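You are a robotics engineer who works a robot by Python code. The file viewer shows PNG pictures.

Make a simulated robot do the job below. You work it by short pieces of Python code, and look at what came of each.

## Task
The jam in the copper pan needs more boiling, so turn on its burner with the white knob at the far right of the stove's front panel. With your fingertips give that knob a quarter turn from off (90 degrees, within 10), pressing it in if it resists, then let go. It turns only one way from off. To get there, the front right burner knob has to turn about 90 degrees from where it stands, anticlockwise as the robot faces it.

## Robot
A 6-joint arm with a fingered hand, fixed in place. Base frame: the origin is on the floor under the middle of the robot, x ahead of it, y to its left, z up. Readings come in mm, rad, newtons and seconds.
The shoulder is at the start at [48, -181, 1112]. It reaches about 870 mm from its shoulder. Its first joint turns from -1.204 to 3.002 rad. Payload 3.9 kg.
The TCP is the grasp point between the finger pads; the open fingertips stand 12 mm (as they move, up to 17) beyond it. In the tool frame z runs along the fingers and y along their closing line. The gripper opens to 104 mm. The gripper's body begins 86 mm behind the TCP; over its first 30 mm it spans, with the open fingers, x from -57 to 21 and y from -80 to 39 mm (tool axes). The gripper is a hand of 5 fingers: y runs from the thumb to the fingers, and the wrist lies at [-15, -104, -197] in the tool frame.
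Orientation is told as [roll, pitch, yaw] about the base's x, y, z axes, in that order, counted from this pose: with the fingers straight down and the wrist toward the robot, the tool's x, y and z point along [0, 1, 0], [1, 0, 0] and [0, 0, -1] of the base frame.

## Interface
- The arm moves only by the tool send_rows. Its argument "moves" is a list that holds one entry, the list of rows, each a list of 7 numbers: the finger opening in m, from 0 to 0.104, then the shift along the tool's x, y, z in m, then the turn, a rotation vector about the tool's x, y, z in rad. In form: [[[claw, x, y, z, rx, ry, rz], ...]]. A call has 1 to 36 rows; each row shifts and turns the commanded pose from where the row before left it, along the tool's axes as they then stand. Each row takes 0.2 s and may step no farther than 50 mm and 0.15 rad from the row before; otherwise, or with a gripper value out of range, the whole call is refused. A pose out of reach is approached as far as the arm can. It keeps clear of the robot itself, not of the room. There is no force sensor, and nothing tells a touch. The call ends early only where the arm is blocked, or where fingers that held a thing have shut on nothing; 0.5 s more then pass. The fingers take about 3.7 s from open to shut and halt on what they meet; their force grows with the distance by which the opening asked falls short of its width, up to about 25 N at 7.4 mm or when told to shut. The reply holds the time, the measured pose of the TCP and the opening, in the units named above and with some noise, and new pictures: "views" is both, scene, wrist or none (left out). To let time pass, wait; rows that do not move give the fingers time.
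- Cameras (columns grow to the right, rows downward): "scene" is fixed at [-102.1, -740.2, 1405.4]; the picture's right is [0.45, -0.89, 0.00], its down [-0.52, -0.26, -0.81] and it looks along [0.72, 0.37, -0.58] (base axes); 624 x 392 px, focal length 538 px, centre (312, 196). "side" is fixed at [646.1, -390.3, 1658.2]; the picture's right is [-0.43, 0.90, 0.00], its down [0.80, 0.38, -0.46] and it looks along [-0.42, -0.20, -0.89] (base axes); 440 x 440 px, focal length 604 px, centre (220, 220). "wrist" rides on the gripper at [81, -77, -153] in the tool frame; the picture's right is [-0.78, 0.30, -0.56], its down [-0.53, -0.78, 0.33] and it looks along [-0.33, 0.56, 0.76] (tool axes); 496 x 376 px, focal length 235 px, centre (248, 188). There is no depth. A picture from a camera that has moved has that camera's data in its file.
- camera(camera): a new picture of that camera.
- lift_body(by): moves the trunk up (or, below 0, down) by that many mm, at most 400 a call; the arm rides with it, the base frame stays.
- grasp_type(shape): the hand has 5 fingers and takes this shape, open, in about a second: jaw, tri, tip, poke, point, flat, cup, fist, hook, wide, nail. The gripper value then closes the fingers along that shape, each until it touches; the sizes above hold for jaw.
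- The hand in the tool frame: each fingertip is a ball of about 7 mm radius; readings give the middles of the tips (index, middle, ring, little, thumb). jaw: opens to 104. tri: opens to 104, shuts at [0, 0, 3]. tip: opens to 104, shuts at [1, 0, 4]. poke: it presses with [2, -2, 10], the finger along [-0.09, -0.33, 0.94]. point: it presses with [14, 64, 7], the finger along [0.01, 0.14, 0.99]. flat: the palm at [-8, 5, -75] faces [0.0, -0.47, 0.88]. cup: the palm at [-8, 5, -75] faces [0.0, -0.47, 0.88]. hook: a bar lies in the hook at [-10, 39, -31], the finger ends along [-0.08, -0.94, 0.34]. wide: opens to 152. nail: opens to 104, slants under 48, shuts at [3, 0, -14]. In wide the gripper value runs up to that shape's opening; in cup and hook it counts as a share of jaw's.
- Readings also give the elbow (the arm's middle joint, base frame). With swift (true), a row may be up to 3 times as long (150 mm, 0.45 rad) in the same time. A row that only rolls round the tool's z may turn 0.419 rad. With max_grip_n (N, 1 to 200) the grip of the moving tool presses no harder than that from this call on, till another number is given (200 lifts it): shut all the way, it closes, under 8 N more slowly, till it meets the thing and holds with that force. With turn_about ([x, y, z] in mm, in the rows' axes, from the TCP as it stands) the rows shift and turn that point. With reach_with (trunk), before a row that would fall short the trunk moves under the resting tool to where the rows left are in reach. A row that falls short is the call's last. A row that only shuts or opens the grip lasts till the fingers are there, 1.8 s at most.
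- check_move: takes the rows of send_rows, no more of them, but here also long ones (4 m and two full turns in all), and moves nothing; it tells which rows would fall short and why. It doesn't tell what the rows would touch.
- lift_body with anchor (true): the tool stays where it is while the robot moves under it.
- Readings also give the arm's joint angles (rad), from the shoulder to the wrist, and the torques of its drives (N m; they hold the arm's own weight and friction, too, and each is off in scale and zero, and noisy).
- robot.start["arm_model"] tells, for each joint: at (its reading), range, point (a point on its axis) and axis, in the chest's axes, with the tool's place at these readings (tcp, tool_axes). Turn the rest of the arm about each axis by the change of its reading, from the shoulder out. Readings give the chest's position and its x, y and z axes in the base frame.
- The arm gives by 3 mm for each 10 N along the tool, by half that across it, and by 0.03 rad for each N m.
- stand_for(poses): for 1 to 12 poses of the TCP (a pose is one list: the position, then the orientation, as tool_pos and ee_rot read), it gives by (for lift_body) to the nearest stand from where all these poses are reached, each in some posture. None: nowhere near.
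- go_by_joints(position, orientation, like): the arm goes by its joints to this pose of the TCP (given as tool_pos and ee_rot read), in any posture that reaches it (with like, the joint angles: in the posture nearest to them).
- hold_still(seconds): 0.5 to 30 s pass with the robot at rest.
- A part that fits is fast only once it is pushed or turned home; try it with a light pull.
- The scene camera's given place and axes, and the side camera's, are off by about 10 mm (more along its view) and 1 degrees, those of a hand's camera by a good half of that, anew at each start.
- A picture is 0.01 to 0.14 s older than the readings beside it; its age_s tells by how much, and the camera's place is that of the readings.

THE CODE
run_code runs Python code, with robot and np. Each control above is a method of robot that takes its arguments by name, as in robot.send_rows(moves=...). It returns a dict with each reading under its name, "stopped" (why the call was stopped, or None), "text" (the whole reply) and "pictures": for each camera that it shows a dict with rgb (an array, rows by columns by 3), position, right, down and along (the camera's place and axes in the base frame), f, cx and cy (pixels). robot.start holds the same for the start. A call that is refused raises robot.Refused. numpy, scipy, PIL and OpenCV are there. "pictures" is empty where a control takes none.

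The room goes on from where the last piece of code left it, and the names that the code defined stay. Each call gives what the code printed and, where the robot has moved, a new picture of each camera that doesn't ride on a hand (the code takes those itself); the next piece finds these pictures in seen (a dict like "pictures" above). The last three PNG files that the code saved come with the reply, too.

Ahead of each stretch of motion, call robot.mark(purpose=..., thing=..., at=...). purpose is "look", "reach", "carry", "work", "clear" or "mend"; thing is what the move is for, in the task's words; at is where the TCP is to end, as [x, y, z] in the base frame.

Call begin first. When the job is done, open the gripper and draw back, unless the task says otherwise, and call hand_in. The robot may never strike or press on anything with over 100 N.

Request:
begin()

```text
The code runs in /workdir/runs/start0.
t: 0.0
tool_pos: [367.6, -263.9, 1094.2]
ee_rot: [0.001, 0.001, 0.001]
opening: 103.8
shape: jaw
fingertips: [[5.5, 57.3, 3.4], [-11.0, 58.8, 3.6], [-28.8, 59.2, -0.9], [-42.3, 57.0, -19.3], [0.6, -58.8, 1.9]]
joint angles: [0.489, 2.211, 0.0, 2.182, -1.201, 0.965, -2.548]
joint torques: [4.77, 8.06, 0.89, -3.72, 0.46, -0.72, 0.07]
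elbow: [8.1, -447.3, 1307.9]
trunk travel left (down, up): [-223.0, 234.0]
chest position: [9.4, -2.4, 1117.7]
chest axes: [[0.9895, 0.0007, -0.1444], [-0.0002, 1.0, 0.0033], [0.1444, -0.0033, 0.9895]]
at 0 s; pictures: scene, side
```

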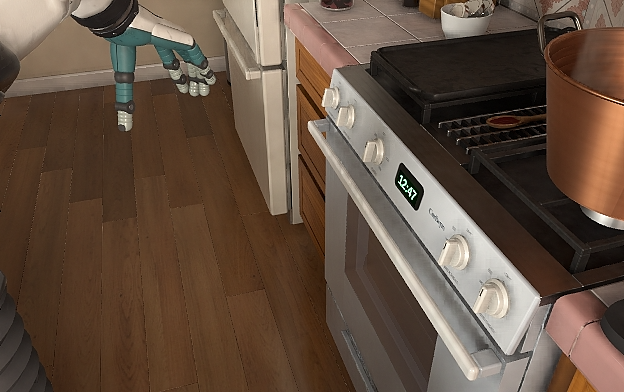

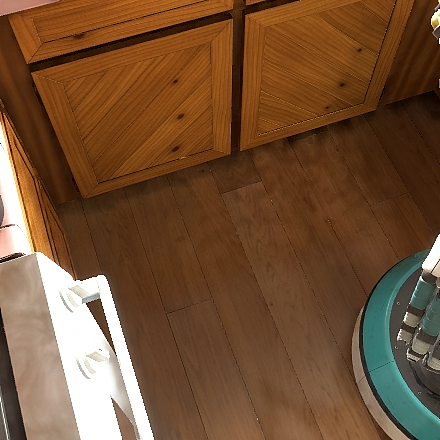

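```python
from PIL import Image
import cv2
print(robot.start.keys())
print(robot.start['arm_model'])
P=robot.start['pictures']
for k,v in P.items(): print(k,{a:b for a,b in v.items() if a!='rgb'})
w=robot.camera(camera='wrist')
print(w['text'])
W0=w['pictures']['wrist']
print({a:b for a,b in W0.items() if a!='rgb'})
def crop(p,box,s,name):
    im=Image.fromarray(np.asarray(p['rgb']).astype(np.uint8)).crop(box)
    im=im.resize((im.width*s,im.height*s),Image.BICUBIC); im.save(name)
crop(P['scene'],(420,215,560,345),7,'a.png')
crop(P['side'],(30,255,160,400),7,'b.png')
crop(W0,(0,0,496,376),2,'c.png')
```

```text
dict_keys(['stopped', 'text', 't', 'tool_pos', 'ee_rot', 'opening', 'shape', 'fingertips', 'joint angles', 'joint torques', 'elbow', 'trunk travel left (down, up)', 'chest position', 'chest axes', 'pictures', 'arm_model'])
{'at': [0.48782, 2.21046, 0.0, 2.18096, -1.20166, 0.96447, -2.54888], 'range': [[-1.15192, 2.96706], [-0.40143, 2.56563], [0.0, 0.0], [0.03491, 2.51327], [-2.86234, 2.86234], [-2.00713, 2.00713], [-3.00197, 3.00197]], 'point': [[39.1, -107.9, 1.3], [39.1, -177.6, 1.6], [11.2, -257.0, 54.2], [-27.4, -442.4, 190.9], [66.6, -417.4, 219.8], [224.6, -271.6, 211.7], [263.7, -271.8, 173.0]], 'axis': [[-0.0005, -1.0, 0.0033], [-0.883, -0.0011, -0.4693], [0.0, 0.0, 0.0], [-0.3762, 0.5995, 0.7065], [0.8844, 0.4596, 0.081], [-0.3933, 0.8275, -0.4008], [0.7104, -0.0033, -0.7038]], 'slides': [False, False, False, False, False, False, False], 'tcp': [356.3, -257.5, 31.5], 'tool_axes': [[-0.0002, 1.0, -0.0048], [0.9896, 0.0009, 0.1438], [0.1438, -0.0047, -0.9896]]}
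scene {'position': array([-102.1, -740.2, 1405.4]), 'right': array([ 0.4542, -0.8909,  0.    ]), 'down': array([-0.5196, -0.2649, -0.8123]), 'along': array([ 0.7236,  0.3689, -0.5833]), 'f': 538.5, 'cx': 312.0, 'cy': 196.0, 'age_s': 0.101}
wrist {'position': array([ 289.5, -183.2, 1246.3]), 'right': array([ 0.2972, -0.7784,  0.5529]), 'down': array([-0.7763, -0.5341, -0.3347]), 'along': array([ 0.5558, -0.3298, -0.7631]), 'f': 235.1, 'cx': 248.0, 'cy': 188.0, 'age_s': 0.048}
side {'position': array([ 646.1, -390.3, 1658.2]), 'right': array([-0.4268,  0.9043,  0.    ]), 'down': array([ 0.801 ,  0.378 , -0.4642]), 'along': array([-0.4198, -0.1981, -0.8857]), 'f': 604.4, 'cx': 220.0, 'cy': 220.0, 'age_s': 0.044}
taken
{'position': array([ 289.5, -183.2, 1246.3]), 'right': array([ 0.2972, -0.7784,  0.5529]), 'down': array([-0.7763, -0.5341, -0.3347]), 'along': array([ 0.5558, -0.3298, -0.7631]), 'f': 235.1, 'cx': 248.0, 'cy': 188.0, 'age_s': 0.048}
at 0 s; pictures: a.png, b.png, c.png
```

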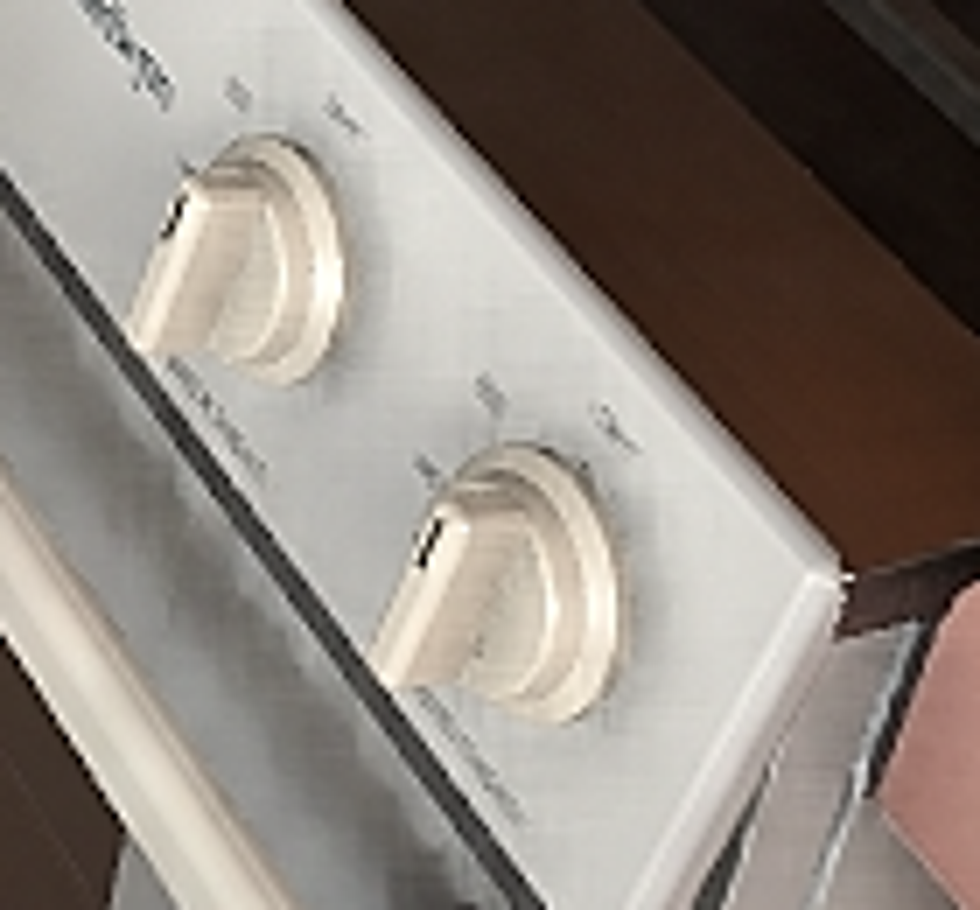

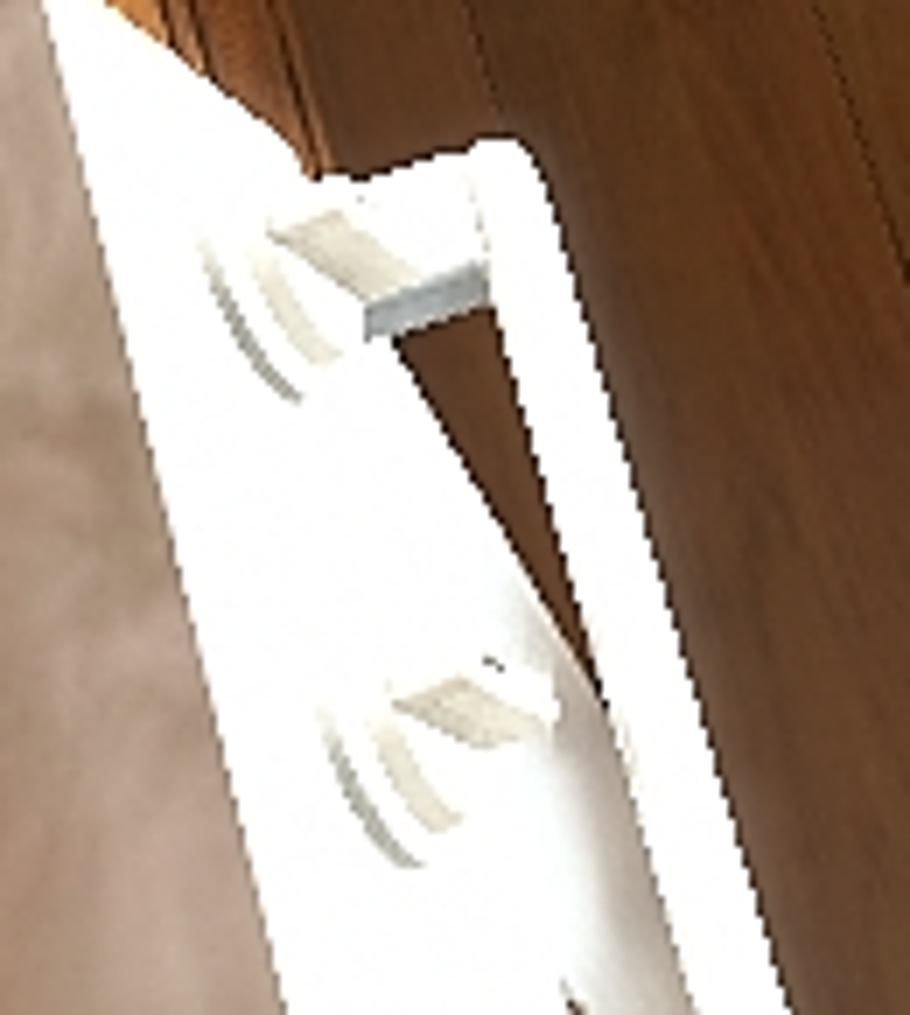

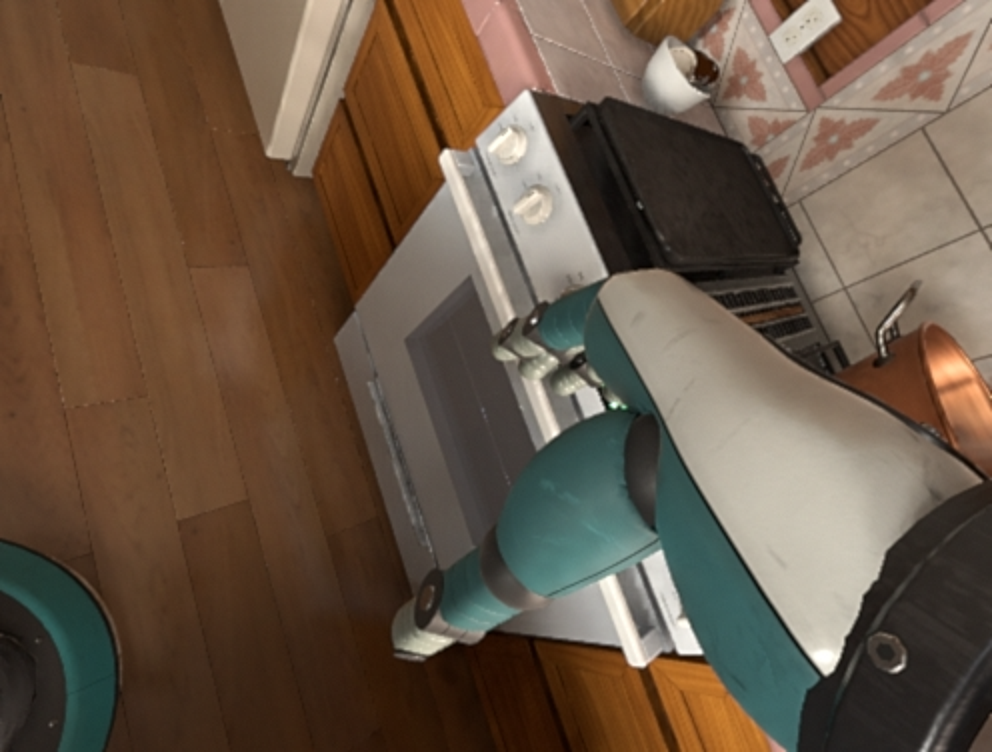

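```python
def ray(p,u,v):
    d=p['along']+p['right']*(u-p['cx'])/p['f']+p['down']*(v-p['cy'])/p['f']
    return np.array(p['position'],float),d/np.linalg.norm(d)
def tri(*obs):
    A=np.zeros((3,3));b=np.zeros(3);rs=[]
    for p,u,v in obs:
        o,d=ray(p,u,v);M=np.eye(3)-np.outer(d,d);A+=M;b+=M@o;rs.append((o,M))
    x=np.linalg.solve(A,b)
    return x.round(1),[round(float(np.linalg.norm(M@(x-o))),1) for o,M in rs]
def proj(p,x):
    d=np.array(x)-p['position'];z=d@p['along']
    return np.array([p['cx']+p['f']*(d@p['right'])/z,p['cy']+p['f']*(d@p['down'])/z])
S,D=P['scene'],P['side']
print('TR',tri((S,539.3,297.6),(D,36,252.5)))
print('k5 mark',tri((S,481.6,292.4),(D,81.6,283.4)))
print('k4 mark',tri((S,445,246),(D,100.4,349.7)))
print('handle R',tri((S,473,376),(D,102,277),(W0,319,331)))
print('handle L',tri((S,311,123),(W0,223,77)))
print('TL',tri((S,335,69),(W0,264,45)))
crop(S,(295,55,405,175),8,'a.png')
crop(W0,(205,30,315,150),8,'b.png')
crop(S,(430,260,570,392),7,'c.png')
```

```text
TR (array([ 444.2, -771.7,  908.3]), [7.7, 7.7])
k5 mark (array([ 450. , -703.2,  880.5]), [8.5, 8.5])
k4 mark (array([ 519.8, -633. ,  880.6]), [9.3, 9.3])
handle R (array([ 398.2, -721.4,  768.3]), [11.9, 6.6, 6.1])
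handle L (array([ 975.2, -182. ,  749.5]), [11.7, 11.7])
TL (array([1028.6, -224.4,  886. ]), [7.0, 7.0])
at 0 s; pictures: a.png, b.png, c.png
```

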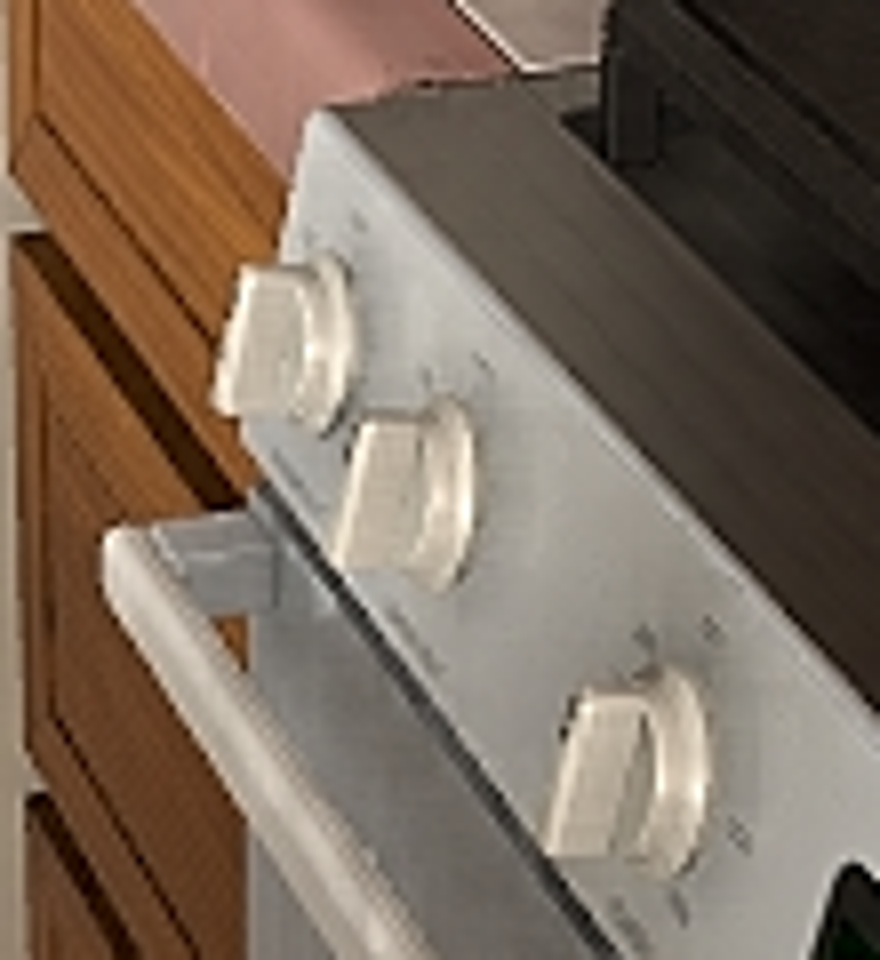

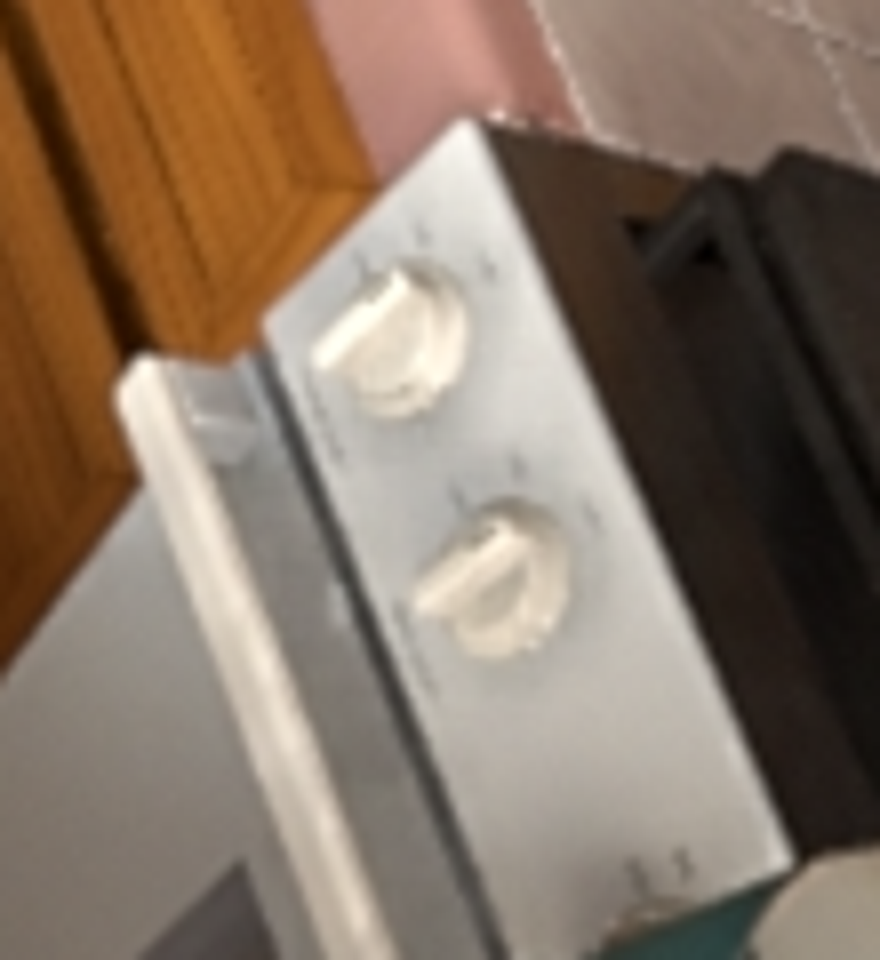

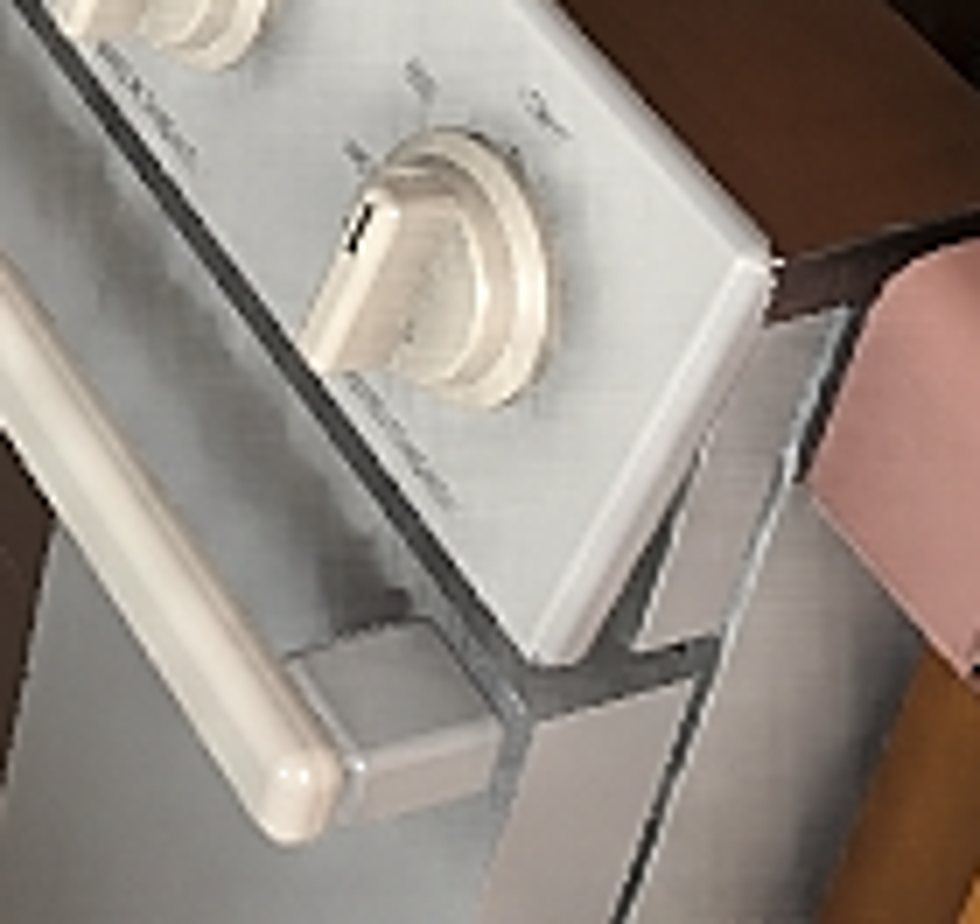

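```python
from scipy.spatial.transform import Rotation as Rot
from PIL import ImageDraw
R0=np.array([[0,1,0],[1,0,0],[0,0,-1]],float).T
def Rtool(rpy): return Rot.from_euler('xyz',rpy).as_matrix()@R0
def rpy_of(R): return Rot.from_matrix(R@R0.T).as_euler('xyz')
def avg(cam,n=6):
    ps=[robot.camera(camera=cam)['pictures'][cam] for _ in range(n)]
    p=dict(ps[0]);p['rgb']=np.mean([np.asarray(q['rgb'],float) for q in ps],0)
    for k in('position','right','down','along'): p[k]=np.mean([q[k] for q in ps],0)
    return p
S=avg('scene');D=avg('side');W0=avg('wrist')
st=robot.start
tips0=np.array(st['tool_pos'])+np.array(st['fingertips'])@Rtool(st['ee_rot']).T
def show(p,box,s,name,pts=(),lines=(),gam=1.0):
    a=(255*(np.asarray(p['rgb'],float)/255)**gam).clip(0,255).astype(np.uint8)
    im=Image.fromarray(a).crop(box)
    im=im.resize((im.width*s,im.height*s),Image.BICUBIC);d=ImageDraw.Draw(im)
    for x in pts:
        u,v=(proj(p,x)-box[:2])*s;d.ellipse([u-3,v-3,u+3,v+3],fill='red')
    for L in lines:
        d.line([tuple((proj(p,x)-box[:2])*s) for x in L],fill=(0,90,255),width=1)
    im.save(name)
show(S,(95,10,235,145),7,'a.png',tips0)
show(W0,(180,130,340,345),5,'b.png',tips0)
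show(D,(340,230,440,400),6,'c.png',tips0)
print([proj(S,t).round(1) for t in tips0]);print([proj(W0,t).round(1) for t in tips0]);print([proj(D,t).round(1) for t in tips0])
```

```text
[array([174.3,  90.2]), array([184.6,  92.3]), array([194.9,  91.6]), array([200.4,  81.4]), array([116.4, 125.8])]
[array([261.7, 174.1]), array([275. , 182.6]), array([291.7, 190.6]), array([315.6, 193.7]), array([222.2, 308.6])]
[array([446.9, 364.5]), array([429.4, 358.6]), array([412.4, 349.8]), array([404.5, 336.1]), array([473.2, 259.6])]
at 0 s; pictures: a.png, b.png, c.png
```

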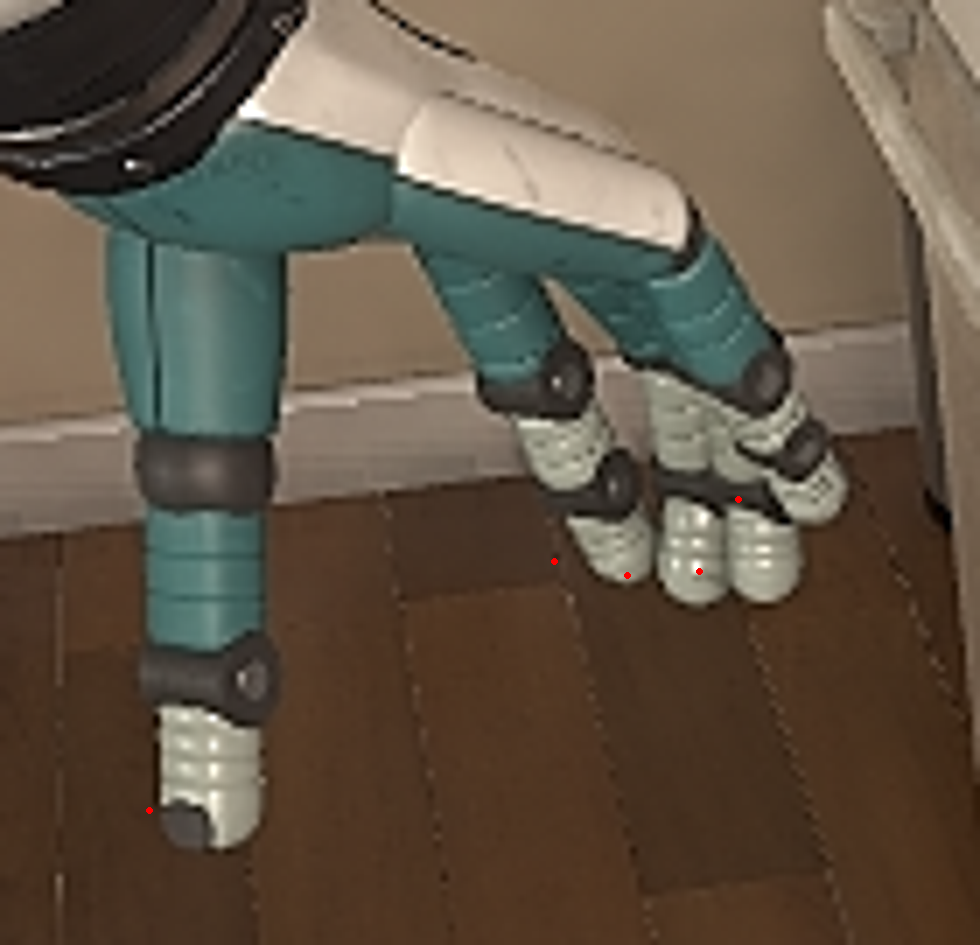

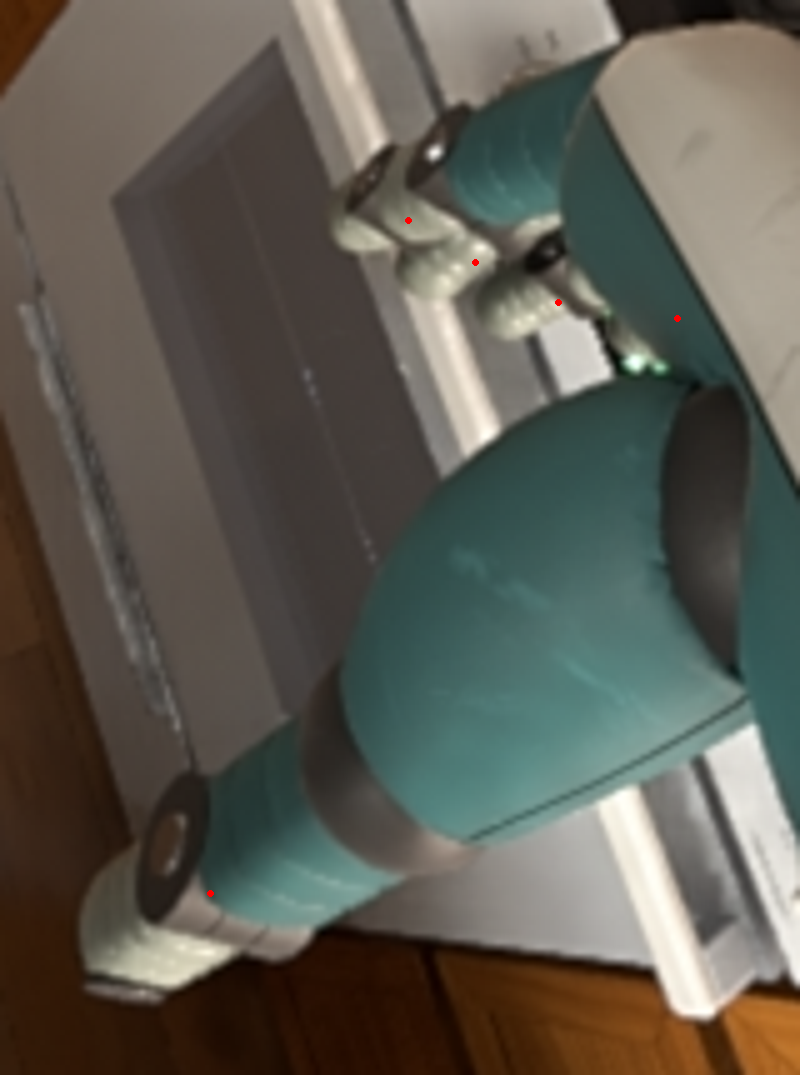

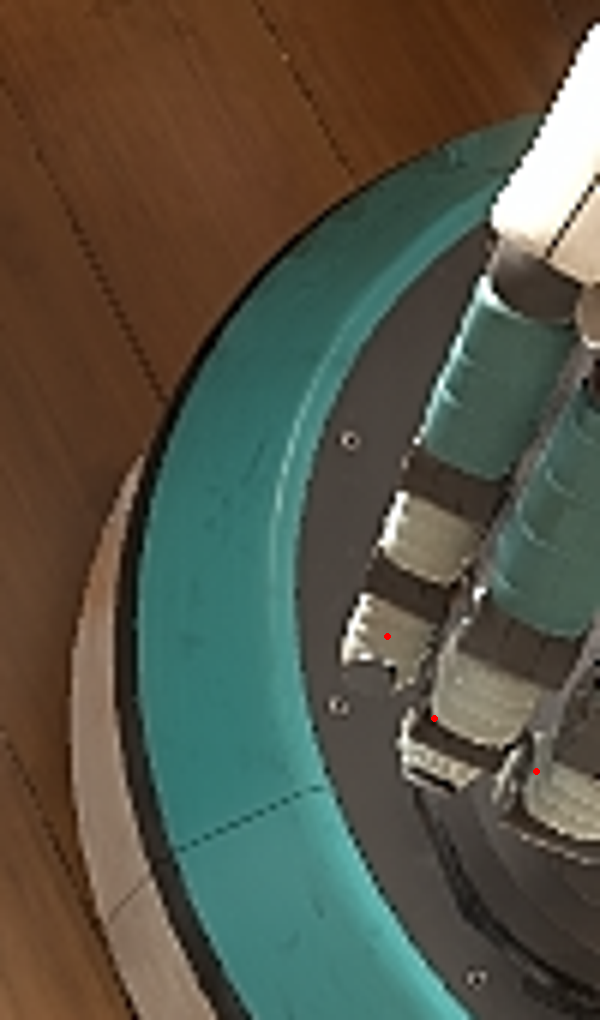

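```python
from scipy.optimize import least_squares
def adj(p,c):
    M=np.array([p['right'],p['down'],p['along']]).T
    U,_,Vt=np.linalg.svd(M);M=U@Vt
    M2=M@Rot.from_rotvec(c[3:]).as_matrix();q=dict(p)
    q['position']=p['position']+M@c[:3];q['right'],q['down'],q['along']=M2.T
    return q
names=['ox','oy','oz','yaw','tilt','W','H','a5','a4','mu','mh']
x0=dict(ox=444,oy=-771,oz=908,yaw=np.radians(44),tilt=np.radians(20),W=760,H=110,a5=55,a4=150,mu=-40,mh=35)
def frame(m):
    e=np.array([np.cos(m['yaw']),np.sin(m['yaw']),0]);nh=np.array([-e[1],e[0],0]);z=np.array([0,0,1.])
    n=nh*np.cos(m['tilt'])+z*np.sin(m['tilt']);u=z*np.cos(m['tilt'])-nh*np.sin(m['tilt'])
    return np.array([m['ox'],m['oy'],m['oz']]),e,u,n
def pts(m):
    O,e,u,n=frame(m);f=lambda a,b,c:O+a*e+b*u+c*n
    return dict(TR=f(0,0,0),BR=f(0,-m['H'],0),TL=f(m['W'],0,0),BL=f(m['W'],-m['H'],0),
      m5=f(m['a5'],m['mu'],m['mh']),m4=f(m['a4'],m['mu'],m['mh']),m3=f(m['W']/2,m['mu'],m['mh']),
      m2=f(m['W']-m['a4'],m['mu'],m['mh']),m1=f(m['W']-m['a5'],m['mu'],m['mh']),**{'t%d'%i:tips0[i] for i in range(5)})
obs={'S':dict(TR=(538.3,297),BR=(507.1,354.8),TL=(335,68.5),BL=(325.4,110),m5=(481.6,292.4),m4=(445,246),m3=(366.3,144.8),m2=(339,111.5),m1=(324.5,92.5),
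   t0=(183.6,88.9),t1=(194.4,91.7),t2=(204.4,91.4),t3=(211.4,80.6),t4=(125.3,125.7)),
 'D':dict(TR=(36,252.5),BR=(75,280.7),m5=(81.6,283.4),m4=(100.4,349.7),t3=(403.3,338.3),t2=(413.3,355),t1=(430,362.5)),
 'W':dict(TL=(263.5,44.7),BL=(238.1,70.3),m1=(251.5,66.6),m2=(265.4,96.9),t0=(252.4,174.4),t1=(265.6,184),t2=(281.6,192),t4=(207,318))}
cams={'S':S,'D':D,'W':W0}
def res(x,verbose=False):
    m=dict(zip(names,x[18:]));Q=pts(m);r=[]
    for i,k in enumerate('SDW'):
        c=x[6*i:6*i+6];q=adj(cams[k],c);s=0.6 if k=='W' else 1
        r+=list(c[:3]/(s*np.array([8,8,14])))+list(c[3:]/(s*0.014))
        for nm,uv in obs[k].items():
            d=proj(q,Q[nm])-uv;r+=list(d/(1.5 if nm[0]=='t' else 0.7))
            if verbose: print(k,nm,d.round(1))
    return np.array(r)
sol=least_squares(res,np.r_[np.zeros(18),[x0[k] for k in names]],x_scale='jac')
res(sol.x,True);m=dict(zip(names,sol.x[18:]));sd=np.sqrt(np.diag(np.linalg.inv(sol.jac.T@sol.jac)))
print({k:(round(v,3),round(s,3)) for (k,v),s in zip(m.items(),sd[18:])});print(sol.x[:18].reshape(3,6).round(3));print(np.degrees([m['yaw'],m['tilt']]),pts(m)['m5'])
```

```text
S TR [ 0.5 -2.1]
S BR [-0.8  2.2]
S TL [-1.   0.4]
S BL [-0.4 -1.2]
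S m5 [-1.6 -1.8]
S m4 [-2.1 -2.9]
S m3 [11.5 15. ]
S m2 [-3.4 -5.7]
S m1 [-1.9 -3.4]
S t0 [-0.2  1.7]
S t1 [-0.6  0.3]
S t2 [-0.4 -0.8]
S t3 [-2.3 -1.3]
S t4 [ 0.3 -0.8]
D TR [1.2 1.4]
D BR [-2.2 -1.7]
D m5 [ 0.3 -0.6]
D m4 [0.7 0.2]
D t3 [-0.6  2. ]
D t2 [-1.  -0.1]
D t1 [1.1 0.7]
W TL [0.1 1.9]
W BL [-0.   0.2]
W m1 [ 0.9 -2.1]
W m2 [-1.  -1.7]
W t0 [-0.7  2.3]
W t1 [0.1 1.4]
W t2 [1.4 1.6]
W t4 [ 0.1 -1.4]
{'ox': (np.float64(399.995), np.float64(4.327)), 'oy': (np.float64(-749.245), np.float64(5.252)), 'oz': (np.float64(926.213), np.float64(4.077)), 'yaw': (np.float64(0.742), np.float64(0.007)), 'tilt': (np.float64(0.256), np.float64(0.012)), 'W': (np.float64(781.111), np.float64(8.867)), 'H': (np.float64(98.927), np.float64(1.703)), 'a5': (np.float64(48.712), np.float64(0.997)), 'a4': (np.float64(146.361), np.float64(1.797)), 'mu': (np.float64(-34.576), np.float64(0.962)), 'mh': (np.float64(34.856), np.float64(1.023))}
[[ 1.7470e+00  3.5071e+01  1.8581e+01  4.1000e-02 -3.0000e-02  3.7000e-02]
 [ 1.2976e+01  2.2524e+01  2.9615e+01  5.7000e-02  9.0000e-03  6.4000e-02]
 [ 8.1320e+00  4.4620e+00  5.7200e+00  3.4000e-02  5.0000e-03  6.0000e-03]]
[42.52270391 14.64749531] [ 407.19398937 -685.02378862  901.57441109]
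at 0 s; pictures: none, as the robot has not moved
```

```python
del obs['S']['m3']
sol=least_squares(res,np.r_[np.zeros(18),[x0[k] for k in names]],x_scale='jac')
res(sol.x,True);m=dict(zip(names,sol.x[18:]));sd=np.sqrt(np.diag(np.linalg.inv(sol.jac.T@sol.jac)))
np.set_printoptions(suppress=True,linewidth=160)
print({k:(round(float(v),3),round(float(s),3)) for (k,v),s in zip(m.items(),sd[18:])});print(sol.x[:18].reshape(3,6).round(3));print(np.degrees([m['yaw'],m['tilt']]),pts(m)['m5'])
Sc,Dc,Wc=[adj(cams[k],sol.x[6*i:6*i+6]) for i,k in enumerate('SDW')]
def knob_lines(m,a,cu,ang=0,r0=27,r1=21,h1=15,hf=35,L=19,T=5,dh=0):
    O,e,u,n=frame(m);C=O+a*e+cu*u;t=np.linspace(0,2*np.pi,50)
    circ=lambda r,h:[C+r*(np.cos(s)*e+np.sin(s)*u)+h*n for s in t]
    uu=u*np.cos(ang)+e*np.sin(ang);ee=e*np.cos(ang)-u*np.sin(ang)
    rect=lambda h,L,T:[C+h*n+i*L*uu+j*T*ee for i,j in[(1,1),(1,-1),(-1,-1),(-1,1),(1,1)]]
    return [circ(r0,0),circ(r1,h1+dh),rect(hf+dh,L,T)]
Q=pts(m);Ls=[[Q[k] for k in('TR','BR','BL','TL','TR')]]+knob_lines(m,m['a5'],m['mu']-13,hf=m['mh'])+knob_lines(m,m['a4'],m['mu']-13,hf=m['mh'])
show(Sc,(420,215,560,365),7,'a.png',[Q['m5'],Q['m4']],Ls)
show(Dc,(25,245,160,400),7,'b.png',[Q['m5'],Q['m4']],Ls,gam=2.5)
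```

```text
S TR [ 0.9 -0.9]
S BR [-1.1  0.3]
S TL [0.2 0.2]
S BL [0.2 0.9]
S m5 [0.1 0.5]
S m4 [0.  0.2]
S m2 [-0.1 -0.8]
S m1 [-0.3 -0.5]
S t0 [0.3 0.9]
S t1 [-0.2  0. ]
S t2 [ 0.1 -0.4]
S t3 [-1.5  0.1]
S t4 [1.7 0.1]
D TR [1.7 1.2]
D BR [-2.3 -2.2]
D m5 [0.8 0.7]
D m4 [-0.5  0.2]
D t3 [0.9 1.1]
D t2 [-0.5 -1.5]
D t1 [ 0.5 -0. ]
W TL [ 0.4 -0.1]
W BL [-0.9  0.5]
W m1 [ 0.6 -0.8]
W m2 [-0.2  0.7]
W t0 [-0.7  0.7]
W t1 [ 0.2 -0.2]
W t2 [ 1.6 -0.1]
W t4 [-0.2 -0.7]
{'ox': (435.166, 4.597), 'oy': (-764.293, 5.487), 'oz': (913.084, 4.456), 'yaw': (0.784, 0.007), 'tilt': (0.222, 0.012), 'W': (753.561, 8.614), 'H': (106.877, 1.894), 'a5': (50.283, 1.028), 'a4': (148.299, 1.848), 'mu': (-38.598, 1.058), 'mh': (35.944, 1.095)}
[[-2.156  0.381  1.189 -0.002 -0.016  0.007]
 [15.782  7.842  6.591  0.019 -0.02   0.011]
 [ 8.438 -2.087  7.524 -0.003  0.004  0.003]]
[44.92985386 12.71524121] [ 440.00249241 -697.94259044  883.34428062]
at 0 s; pictures: a.png, b.png
```

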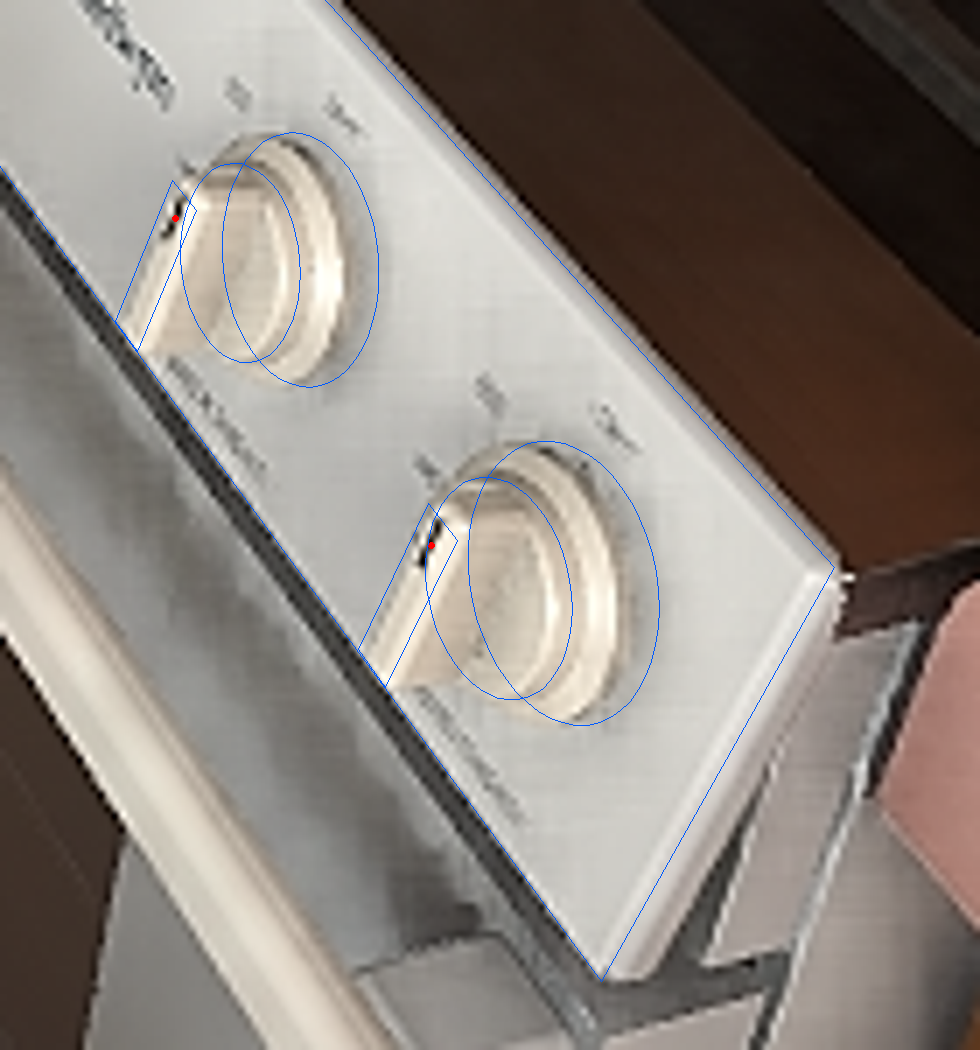

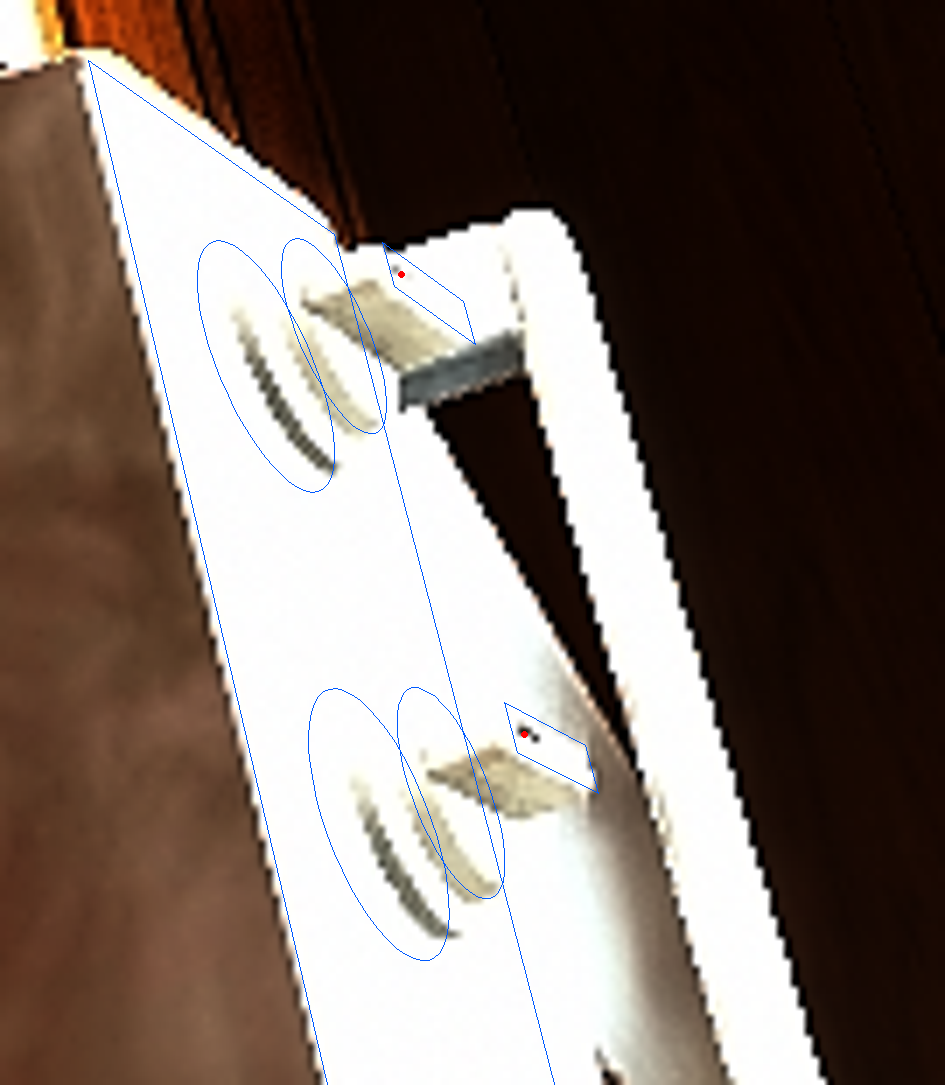

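```python
O,e,u,n=frame(m)
Ctop=O+m['a5']*e+(m['mu']-12)*u+m['mh']*n
Rg=np.array([u,-e,-n]).T
print(Ctop,np.linalg.det(Rg),rpy_of(Rg))
def rows_from(p0,R_0,poses):
    rows=[];p=np.array(p0,float);R=R_0
    for g,p1,R1 in poses:
        rows.append([float(g)]+list(map(float,R.T@(p1-p)/1000))+list(map(float,Rot.from_matrix(R.T@R1).as_rotvec())));p,R=np.array(p1),R1
    return rows
p0=np.array(st['tool_pos']);Rs=Rtool(st['ee_rot'])
pre=Ctop+60*n
rv=Rot.from_matrix(Rs.T@Rg).as_rotvec();print(np.linalg.norm(rv),np.linalg.norm(pre-p0))
N=20
def ease(N,r=3):
    w=np.minimum(1,np.minimum(np.arange(1,N+1),np.arange(N,0,-1))/r);return np.cumsum(w)/w.sum()
c1=pre+130*n+np.array([0,0,20])
path=[]
for s in ease(N):
    path.append((0.104+(0.034-0.104)*s,(1-s)**2*p0+2*s*(1-s)*c1+s*s*pre,Rs@Rot.from_rotvec(rv*s).as_matrix()))
gp=Ctop-5*n
path2=[(0.034,gp,Rg)]+[(0.034,gp-5*n,Rg@Rot.from_rotvec([0,0,-a]).as_matrix()) for a in np.radians(np.linspace(0,105,8))]
rows=rows_from(p0,Rs,path+path2)
print(np.max([np.linalg.norm(r[1:4]) for r in rows[:N]]),np.max([np.linalg.norm(r[4:]) for r in rows[:N]]))
print(robot.check_move(moves=[rows])['text'])
am=st['arm_model']
def fk(q,rd=st):
    R=np.eye(3);t=np.zeros(3);J=[]
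    for i in range(7):
        a=np.array(am['axis'][i]);pt=np.array(am['point'][i]);J.append(R@pt+t)
        Ri=Rot.from_rotvec(a*(q[i]-am['at'][i])).as_matrix();t=t+R@(pt-Ri@pt);R=R@Ri
    C=np.array(rd['chest axes']).T;c=np.array(rd['chest position'])
    return C@(R@am['tcp']+t)+c,C@R@np.array(am['tool_axes']).T,[C@j+c for j in J]
def ik(p,R,q0):
    f=lambda q:np.r_[(fk(q)[0]-p)/100,Rot.from_matrix(fk(q)[1].T@R).as_rotvec(),q[2]]
    s=least_squares(f,q0);return s.x,s.cost
q=np.array(st['joint angles'])
for g,p,R in path+path2:
    q,c=ik(p,R,q);J=fk(q)[2];print(p.round(),q.round(2),round(c,5),J[3].round(),J[5].round())
```

```text
[ 438.13712157 -696.07264653  871.63856828] 1.0 [ 1.3488735   0.         -2.35741877]
2.536553671595585 444.2487783864269
0.036090479209206494 0.14091964842197718
would fall short: row 2, 3, 4, 5, 6, 7, 8, 9, 10, 11, 12, 13, 14, 15, 16, 17, 18, 19, 20, 21, 22, 23, 24, 25, 26, 27, 28, 29 (row 2: the arm can't take that pose from this posture; short by 6.0 mm and 0.017 rad; another posture of the arm reaches the last pose; with reach_with the robot looks for a place from which the rows are in reach)
fingertips at the last pose, as now bent (base frame): [[470.0, -698.0, 923.0], [460.0, -711.0, 928.0], [446.0, -721.0, 934.0], [423.0, -718.0, 940.0], [426.0, -706.0, 815.0]]
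[ 365. -275. 1088.] [ 0.56  2.04  0.    2.2  -1.35  1.1  -2.47] 0.0 [  15. -475. 1262.] [ 255. -289. 1282.]
[ 361. -297. 1077.] [ 0.81  1.59  0.    2.23 -1.62  1.57 -2.38] 0.00071 [  67. -511. 1137.] [ 245. -300. 1268.]
[ 356. -328. 1060.] [ 0.77  1.64  0.    2.26 -1.72  1.62 -2.25] 0.02098 [  59. -510. 1149.] [ 248. -295. 1254.]
[ 352. -358. 1044.] [ 0.69  1.7   0.    2.31 -1.84  1.66 -2.08] 0.06205 [  51. -508. 1166.] [ 250. -287. 1233.]
[ 348. -387. 1028.] [ 0.58  1.79 -0.    2.38 -1.99  1.67 -1.82] 0.11284 [  45. -503. 1192.] [ 249. -276. 1202.]
[ 346. -415. 1014.] [ 0.38  1.95  0.    2.49 -2.19  1.66 -1.41] 0.16007 [  49. -487. 1239.] [ 241. -265. 1154.]
[ 344. -441.  999.] [ 0.11  2.09 -0.    2.57 -2.42  1.73 -0.93] 0.193 [  85. -467. 1276.] [ 232. -263. 1100.]
[ 343. -466.  986.] [-0.11  2.11  0.    2.56 -2.58  1.86 -0.63] 0.21215 [ 119. -464. 1270.] [ 234. -272. 1059.]
[ 344. -490.  973.] [-0.28  2.08  0.    2.51 -2.71  1.97 -0.41] 0.21714 [ 142. -468. 1249.] [ 239. -285. 1022.]
[ 345. -512.  961.] [-0.41  2.05 -0.    2.44 -2.83  2.03 -0.23] 0.20686 [ 154. -474. 1226.] [ 245. -301.  987.]
[ 347. -533.  950.] [-0.51  2.01 -0.    2.36 -2.93  2.06 -0.08] 0.18285 [ 157. -480. 1205.] [ 251. -321.  957.]
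[ 350. -553.  940.] [-0.58  1.97 -0.    2.28 -3.    2.04  0.06] 0.14947 [ 155. -485. 1189.] [ 256. -343.  933.]
[ 354. -571.  930.] [-0.61  1.93 -0.    2.2  -3.04  2.    0.16] 0.11229 [ 150. -490. 1177.] [ 261. -363.  917.]
[ 359. -588.  921.] [-0.62  1.9   0.    2.13 -3.06  1.94  0.25] 0.07634 [ 144. -493. 1169.] [ 267. -381.  908.]
[ 364. -604.  912.] [-0.61  1.87  0.    2.06 -3.04  1.87  0.33] 0.04524 [ 137. -496. 1164.] [ 275. -398.  904.]
[ 371. -619.  904.] [-0.59  1.85  0.    2.   -3.01  1.79  0.39] 0.02129 [ 131. -498. 1161.] [ 284. -412.  905.]
[ 379. -632.  897.] [-0.55  1.83 -0.    1.95 -2.97  1.71  0.44] 0.00592 [ 126. -500. 1159.] [ 294. -425.  910.]
[ 387. -644.  891.] [-0.51  1.81  0.    1.89 -2.92  1.62  0.49] 4e-05 [ 120. -501. 1157.] [ 305. -438.  917.]
[ 394. -651.  887.] [-0.74  2.09  0.    1.78 -2.65  1.52  0.81] 0.0 [ 195. -467. 1194.] [ 323. -441.  915.]
[ 397. -655.  885.] [-0.79  2.15 -0.    1.73 -2.57  1.48  0.88] 0.0 [ 213. -456. 1197.] [ 333. -442.  914.]
[ 442. -700.  871.] [-1.    2.3  -0.    1.41 -2.43  1.23  0.89] 0.0 [ 261. -427. 1177.] [ 377. -487.  899.]
[ 445. -703.  869.] [-1.02  2.31  0.    1.38 -2.41  1.21  0.89] 0.0 [ 264. -425. 1174.] [ 381. -491.  898.]
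[ 445. -703.  869.] [-1.12  2.34 -0.    1.36 -2.5   1.33  0.8 ] 0.0 [ 277. -417. 1155.] [ 371. -492.  872.]
[ 445. -703.  869.] [-1.2   2.36  0.    1.35 -2.6   1.44  0.68] 0.0 [ 283. -414. 1136.] [ 358. -498.  849.]
[ 445. -703.  869.] [-1.28  2.35  0.    1.33 -2.73  1.54  0.55] 0.0 [ 283. -415. 1118.] [ 341. -509.  831.]
[ 445. -703.  869.] [-1.33  2.33  0.    1.33 -2.88  1.63  0.39] 0.0 [ 278. -420. 1105.] [ 322. -524.  817.]
[ 445. -703.  869.] [-1.36  2.28  0.    1.34 -3.07  1.7   0.2 ] 0.0 [ 267. -430. 1098.] [ 302. -542.  811.]
[ 445. -703.  869.] [-1.35  2.22 -0.    1.36 -3.29  1.74 -0.02] 0.0 [ 249. -444. 1098.] [ 282. -561.  811.]
[ 445. -703.  869.] [-1.3   2.12 -0.    1.41 -3.56  1.72 -0.29] 0.0 [ 222. -463. 1105.] [ 265. -581.  818.]
at 0 s; pictures: scene, side
```

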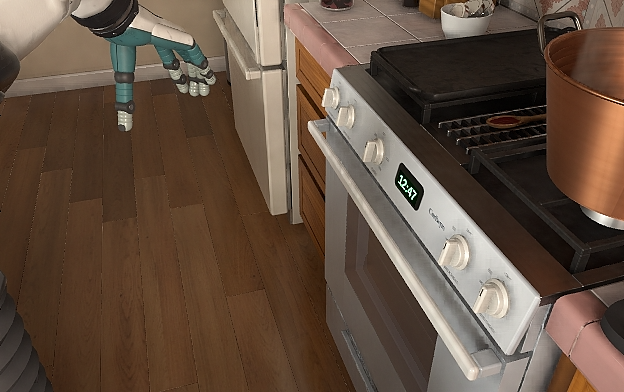

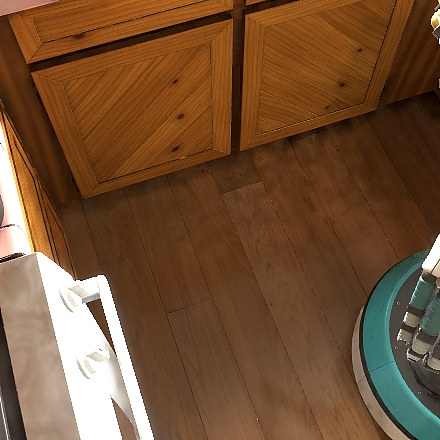

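```python
lo,hi=np.array(am['range']).T
AX=np.array(am['axis']);PT=np.array(am['point']);TA=np.array(am['tool_axes']).T;TC=np.array(am['tcp'])
def rod(a,t):
    K=np.array([[0,-a[2],a[1]],[a[2],0,-a[0]],[-a[1],a[0],0]]);return np.eye(3)+np.sin(t)*K+(1-np.cos(t))*K@K
def fkj(q,C,c):
    R=C.copy();t=c.copy();Js=[];As=[]
    for i in range(7):
        Js.append(R@PT[i]+t);As.append(R@AX[i]);Ri=rod(AX[i],q[i]-am['at'][i]);t=t+R@(PT[i]-Ri@PT[i]);R=R@Ri
    p=R@TC+t;Js=np.array(Js);As=np.array(As)
    return p,R@TA,np.r_[np.cross(As,p-Js).T/200,As.T],Js
def ik2(p,R,q0,C,c,it=60):
    q=np.array(q0,float)
    for _ in range(it):
        pp,RR,J,_j=fkj(q,C,c);er=np.r_[(p-pp)/200,Rot.from_matrix(R@RR.T).as_rotvec()]
        if np.linalg.norm(er)<1e-4:break
        dq=J.T@np.linalg.solve(J@J.T+1e-4*np.eye(6),er);q+=dq*min(1,0.5/np.abs(dq).max())
    return q,np.linalg.norm(er)
C0=np.array(st['chest axes']).T;c0=np.array(st['chest position'])
idx=[0,1,3,4,5,6]
def margin(q): return np.min(np.minimum(q-lo,hi-q)[idx])
rng=np.random.default_rng(0)
def allsol(p,R,C,c,n=40):
    out=[]
    for _ in range(n):
        q,er=ik2(p,R,rng.uniform(lo,hi),C,c);q=(q+np.pi)%(2*np.pi)-np.pi
        if er<1e-3 and margin(q)>-0.0 and not any(np.abs(q-o).max()<0.02 for o in out): out.append(q)
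    return out
Rz=lambda a:Rot.from_rotvec([0,0,a]).as_matrix()
for dz in(0,-120,-220,100):
  for nm,a0 in(('A',0),('B',np.pi)):
    c=c0+[0,0,dz]
    for q in allsol(gp,Rg@Rz(a0),C0,c):
        qs=[q];ok=0
        for a in np.arange(5,111,5):
            q2,er=ik2(gp-4*n,Rg@Rz(a0-np.radians(a)),qs[-1],C0,c)
            if er>1e-3 or margin(q2)<0:break
            qs.append(q2);ok=a
        print(dz,nm,q.round(2),'->',ok,qs[-1].round(2),'margin',round(min(map(margin,qs)),2),'elbow',fkj(q,C0,c)[3][3].round(),fkj(qs[-1],C0,c)[3][3].round(),'sv',round(min(np.linalg.svd(fkj(x,C0,c)[2])[1][-1] for x in qs),3))
```

```text
0 A [-0.97  2.    0.    1.64  0.39 -1.42 -2.14] -> 20 [-1.12  2.05  0.    1.56  0.3  -1.53 -2.28] margin 0.03 elbow [ 185. -481. 1146.] [ 203. -473. 1130.] sv 0.32
0 A [-1.    2.3   0.    1.41 -2.43  1.23  0.89] -> 20 [-1.14  2.35  0.    1.36 -2.53  1.37  0.76] margin 0.01 elbow [ 261. -427. 1177.] [ 279. -416. 1149.] sv 0.371
-120 A [ 0.1   1.13  0.    1.68 -0.27 -1.54  3.  ] -> 45 [-0.29  1.34  0.    1.57 -0.6  -1.39  2.87] margin 0.0 elbow [  72. -479.  850.] [  44. -502.  911.] sv 0.049
-120 A [-0.37  2.    0.    1.63 -2.63  1.42  0.39] -> 20 [-0.48  2.01  0.    1.65 -2.83  1.51  0.25] margin 0.03 elbow [ 142. -481. 1097.] [ 156. -479. 1090.] sv 0.151
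-120 A [-0.34  1.6   0.    1.77  0.13 -1.57 -2.79] -> 25 [-0.49  1.62  0.    1.68 -0.13 -1.56 -2.99] margin 0.02 elbow [  80. -511.  988.] [  82. -511.  988.] sv 0.132
100 A [ 0.18  0.88  0.    1.39  2.61  1.3  -0.1 ] -> 110 [-0.01  0.81  0.    1.13  1.18  0.85 -0.62] margin 0.25 elbow [  86. -434. 1002.] [  44. -419.  983.] sv 0.175
100 B [-0.28  1.3   0.    1.01 -2.61 -0.57  2.6 ] -> 25 [-0.39  1.47  0.    1.14 -2.82 -0.32  2.59] margin 0.04 elbow [  39. -499. 1121.] [  57. -509. 1169.] sv 0.099
100 B [-0.39  1.19  0.    1.33  1.02  0.45 -1.17] -> 20 [-0.57  1.42  0.    1.43  1.39  0.34 -1.59] margin 0.58 elbow [  11. -487. 1092.] [  39. -507. 1156.] sv 0.047
at 0 s; pictures: none, as the robot has not moved
```

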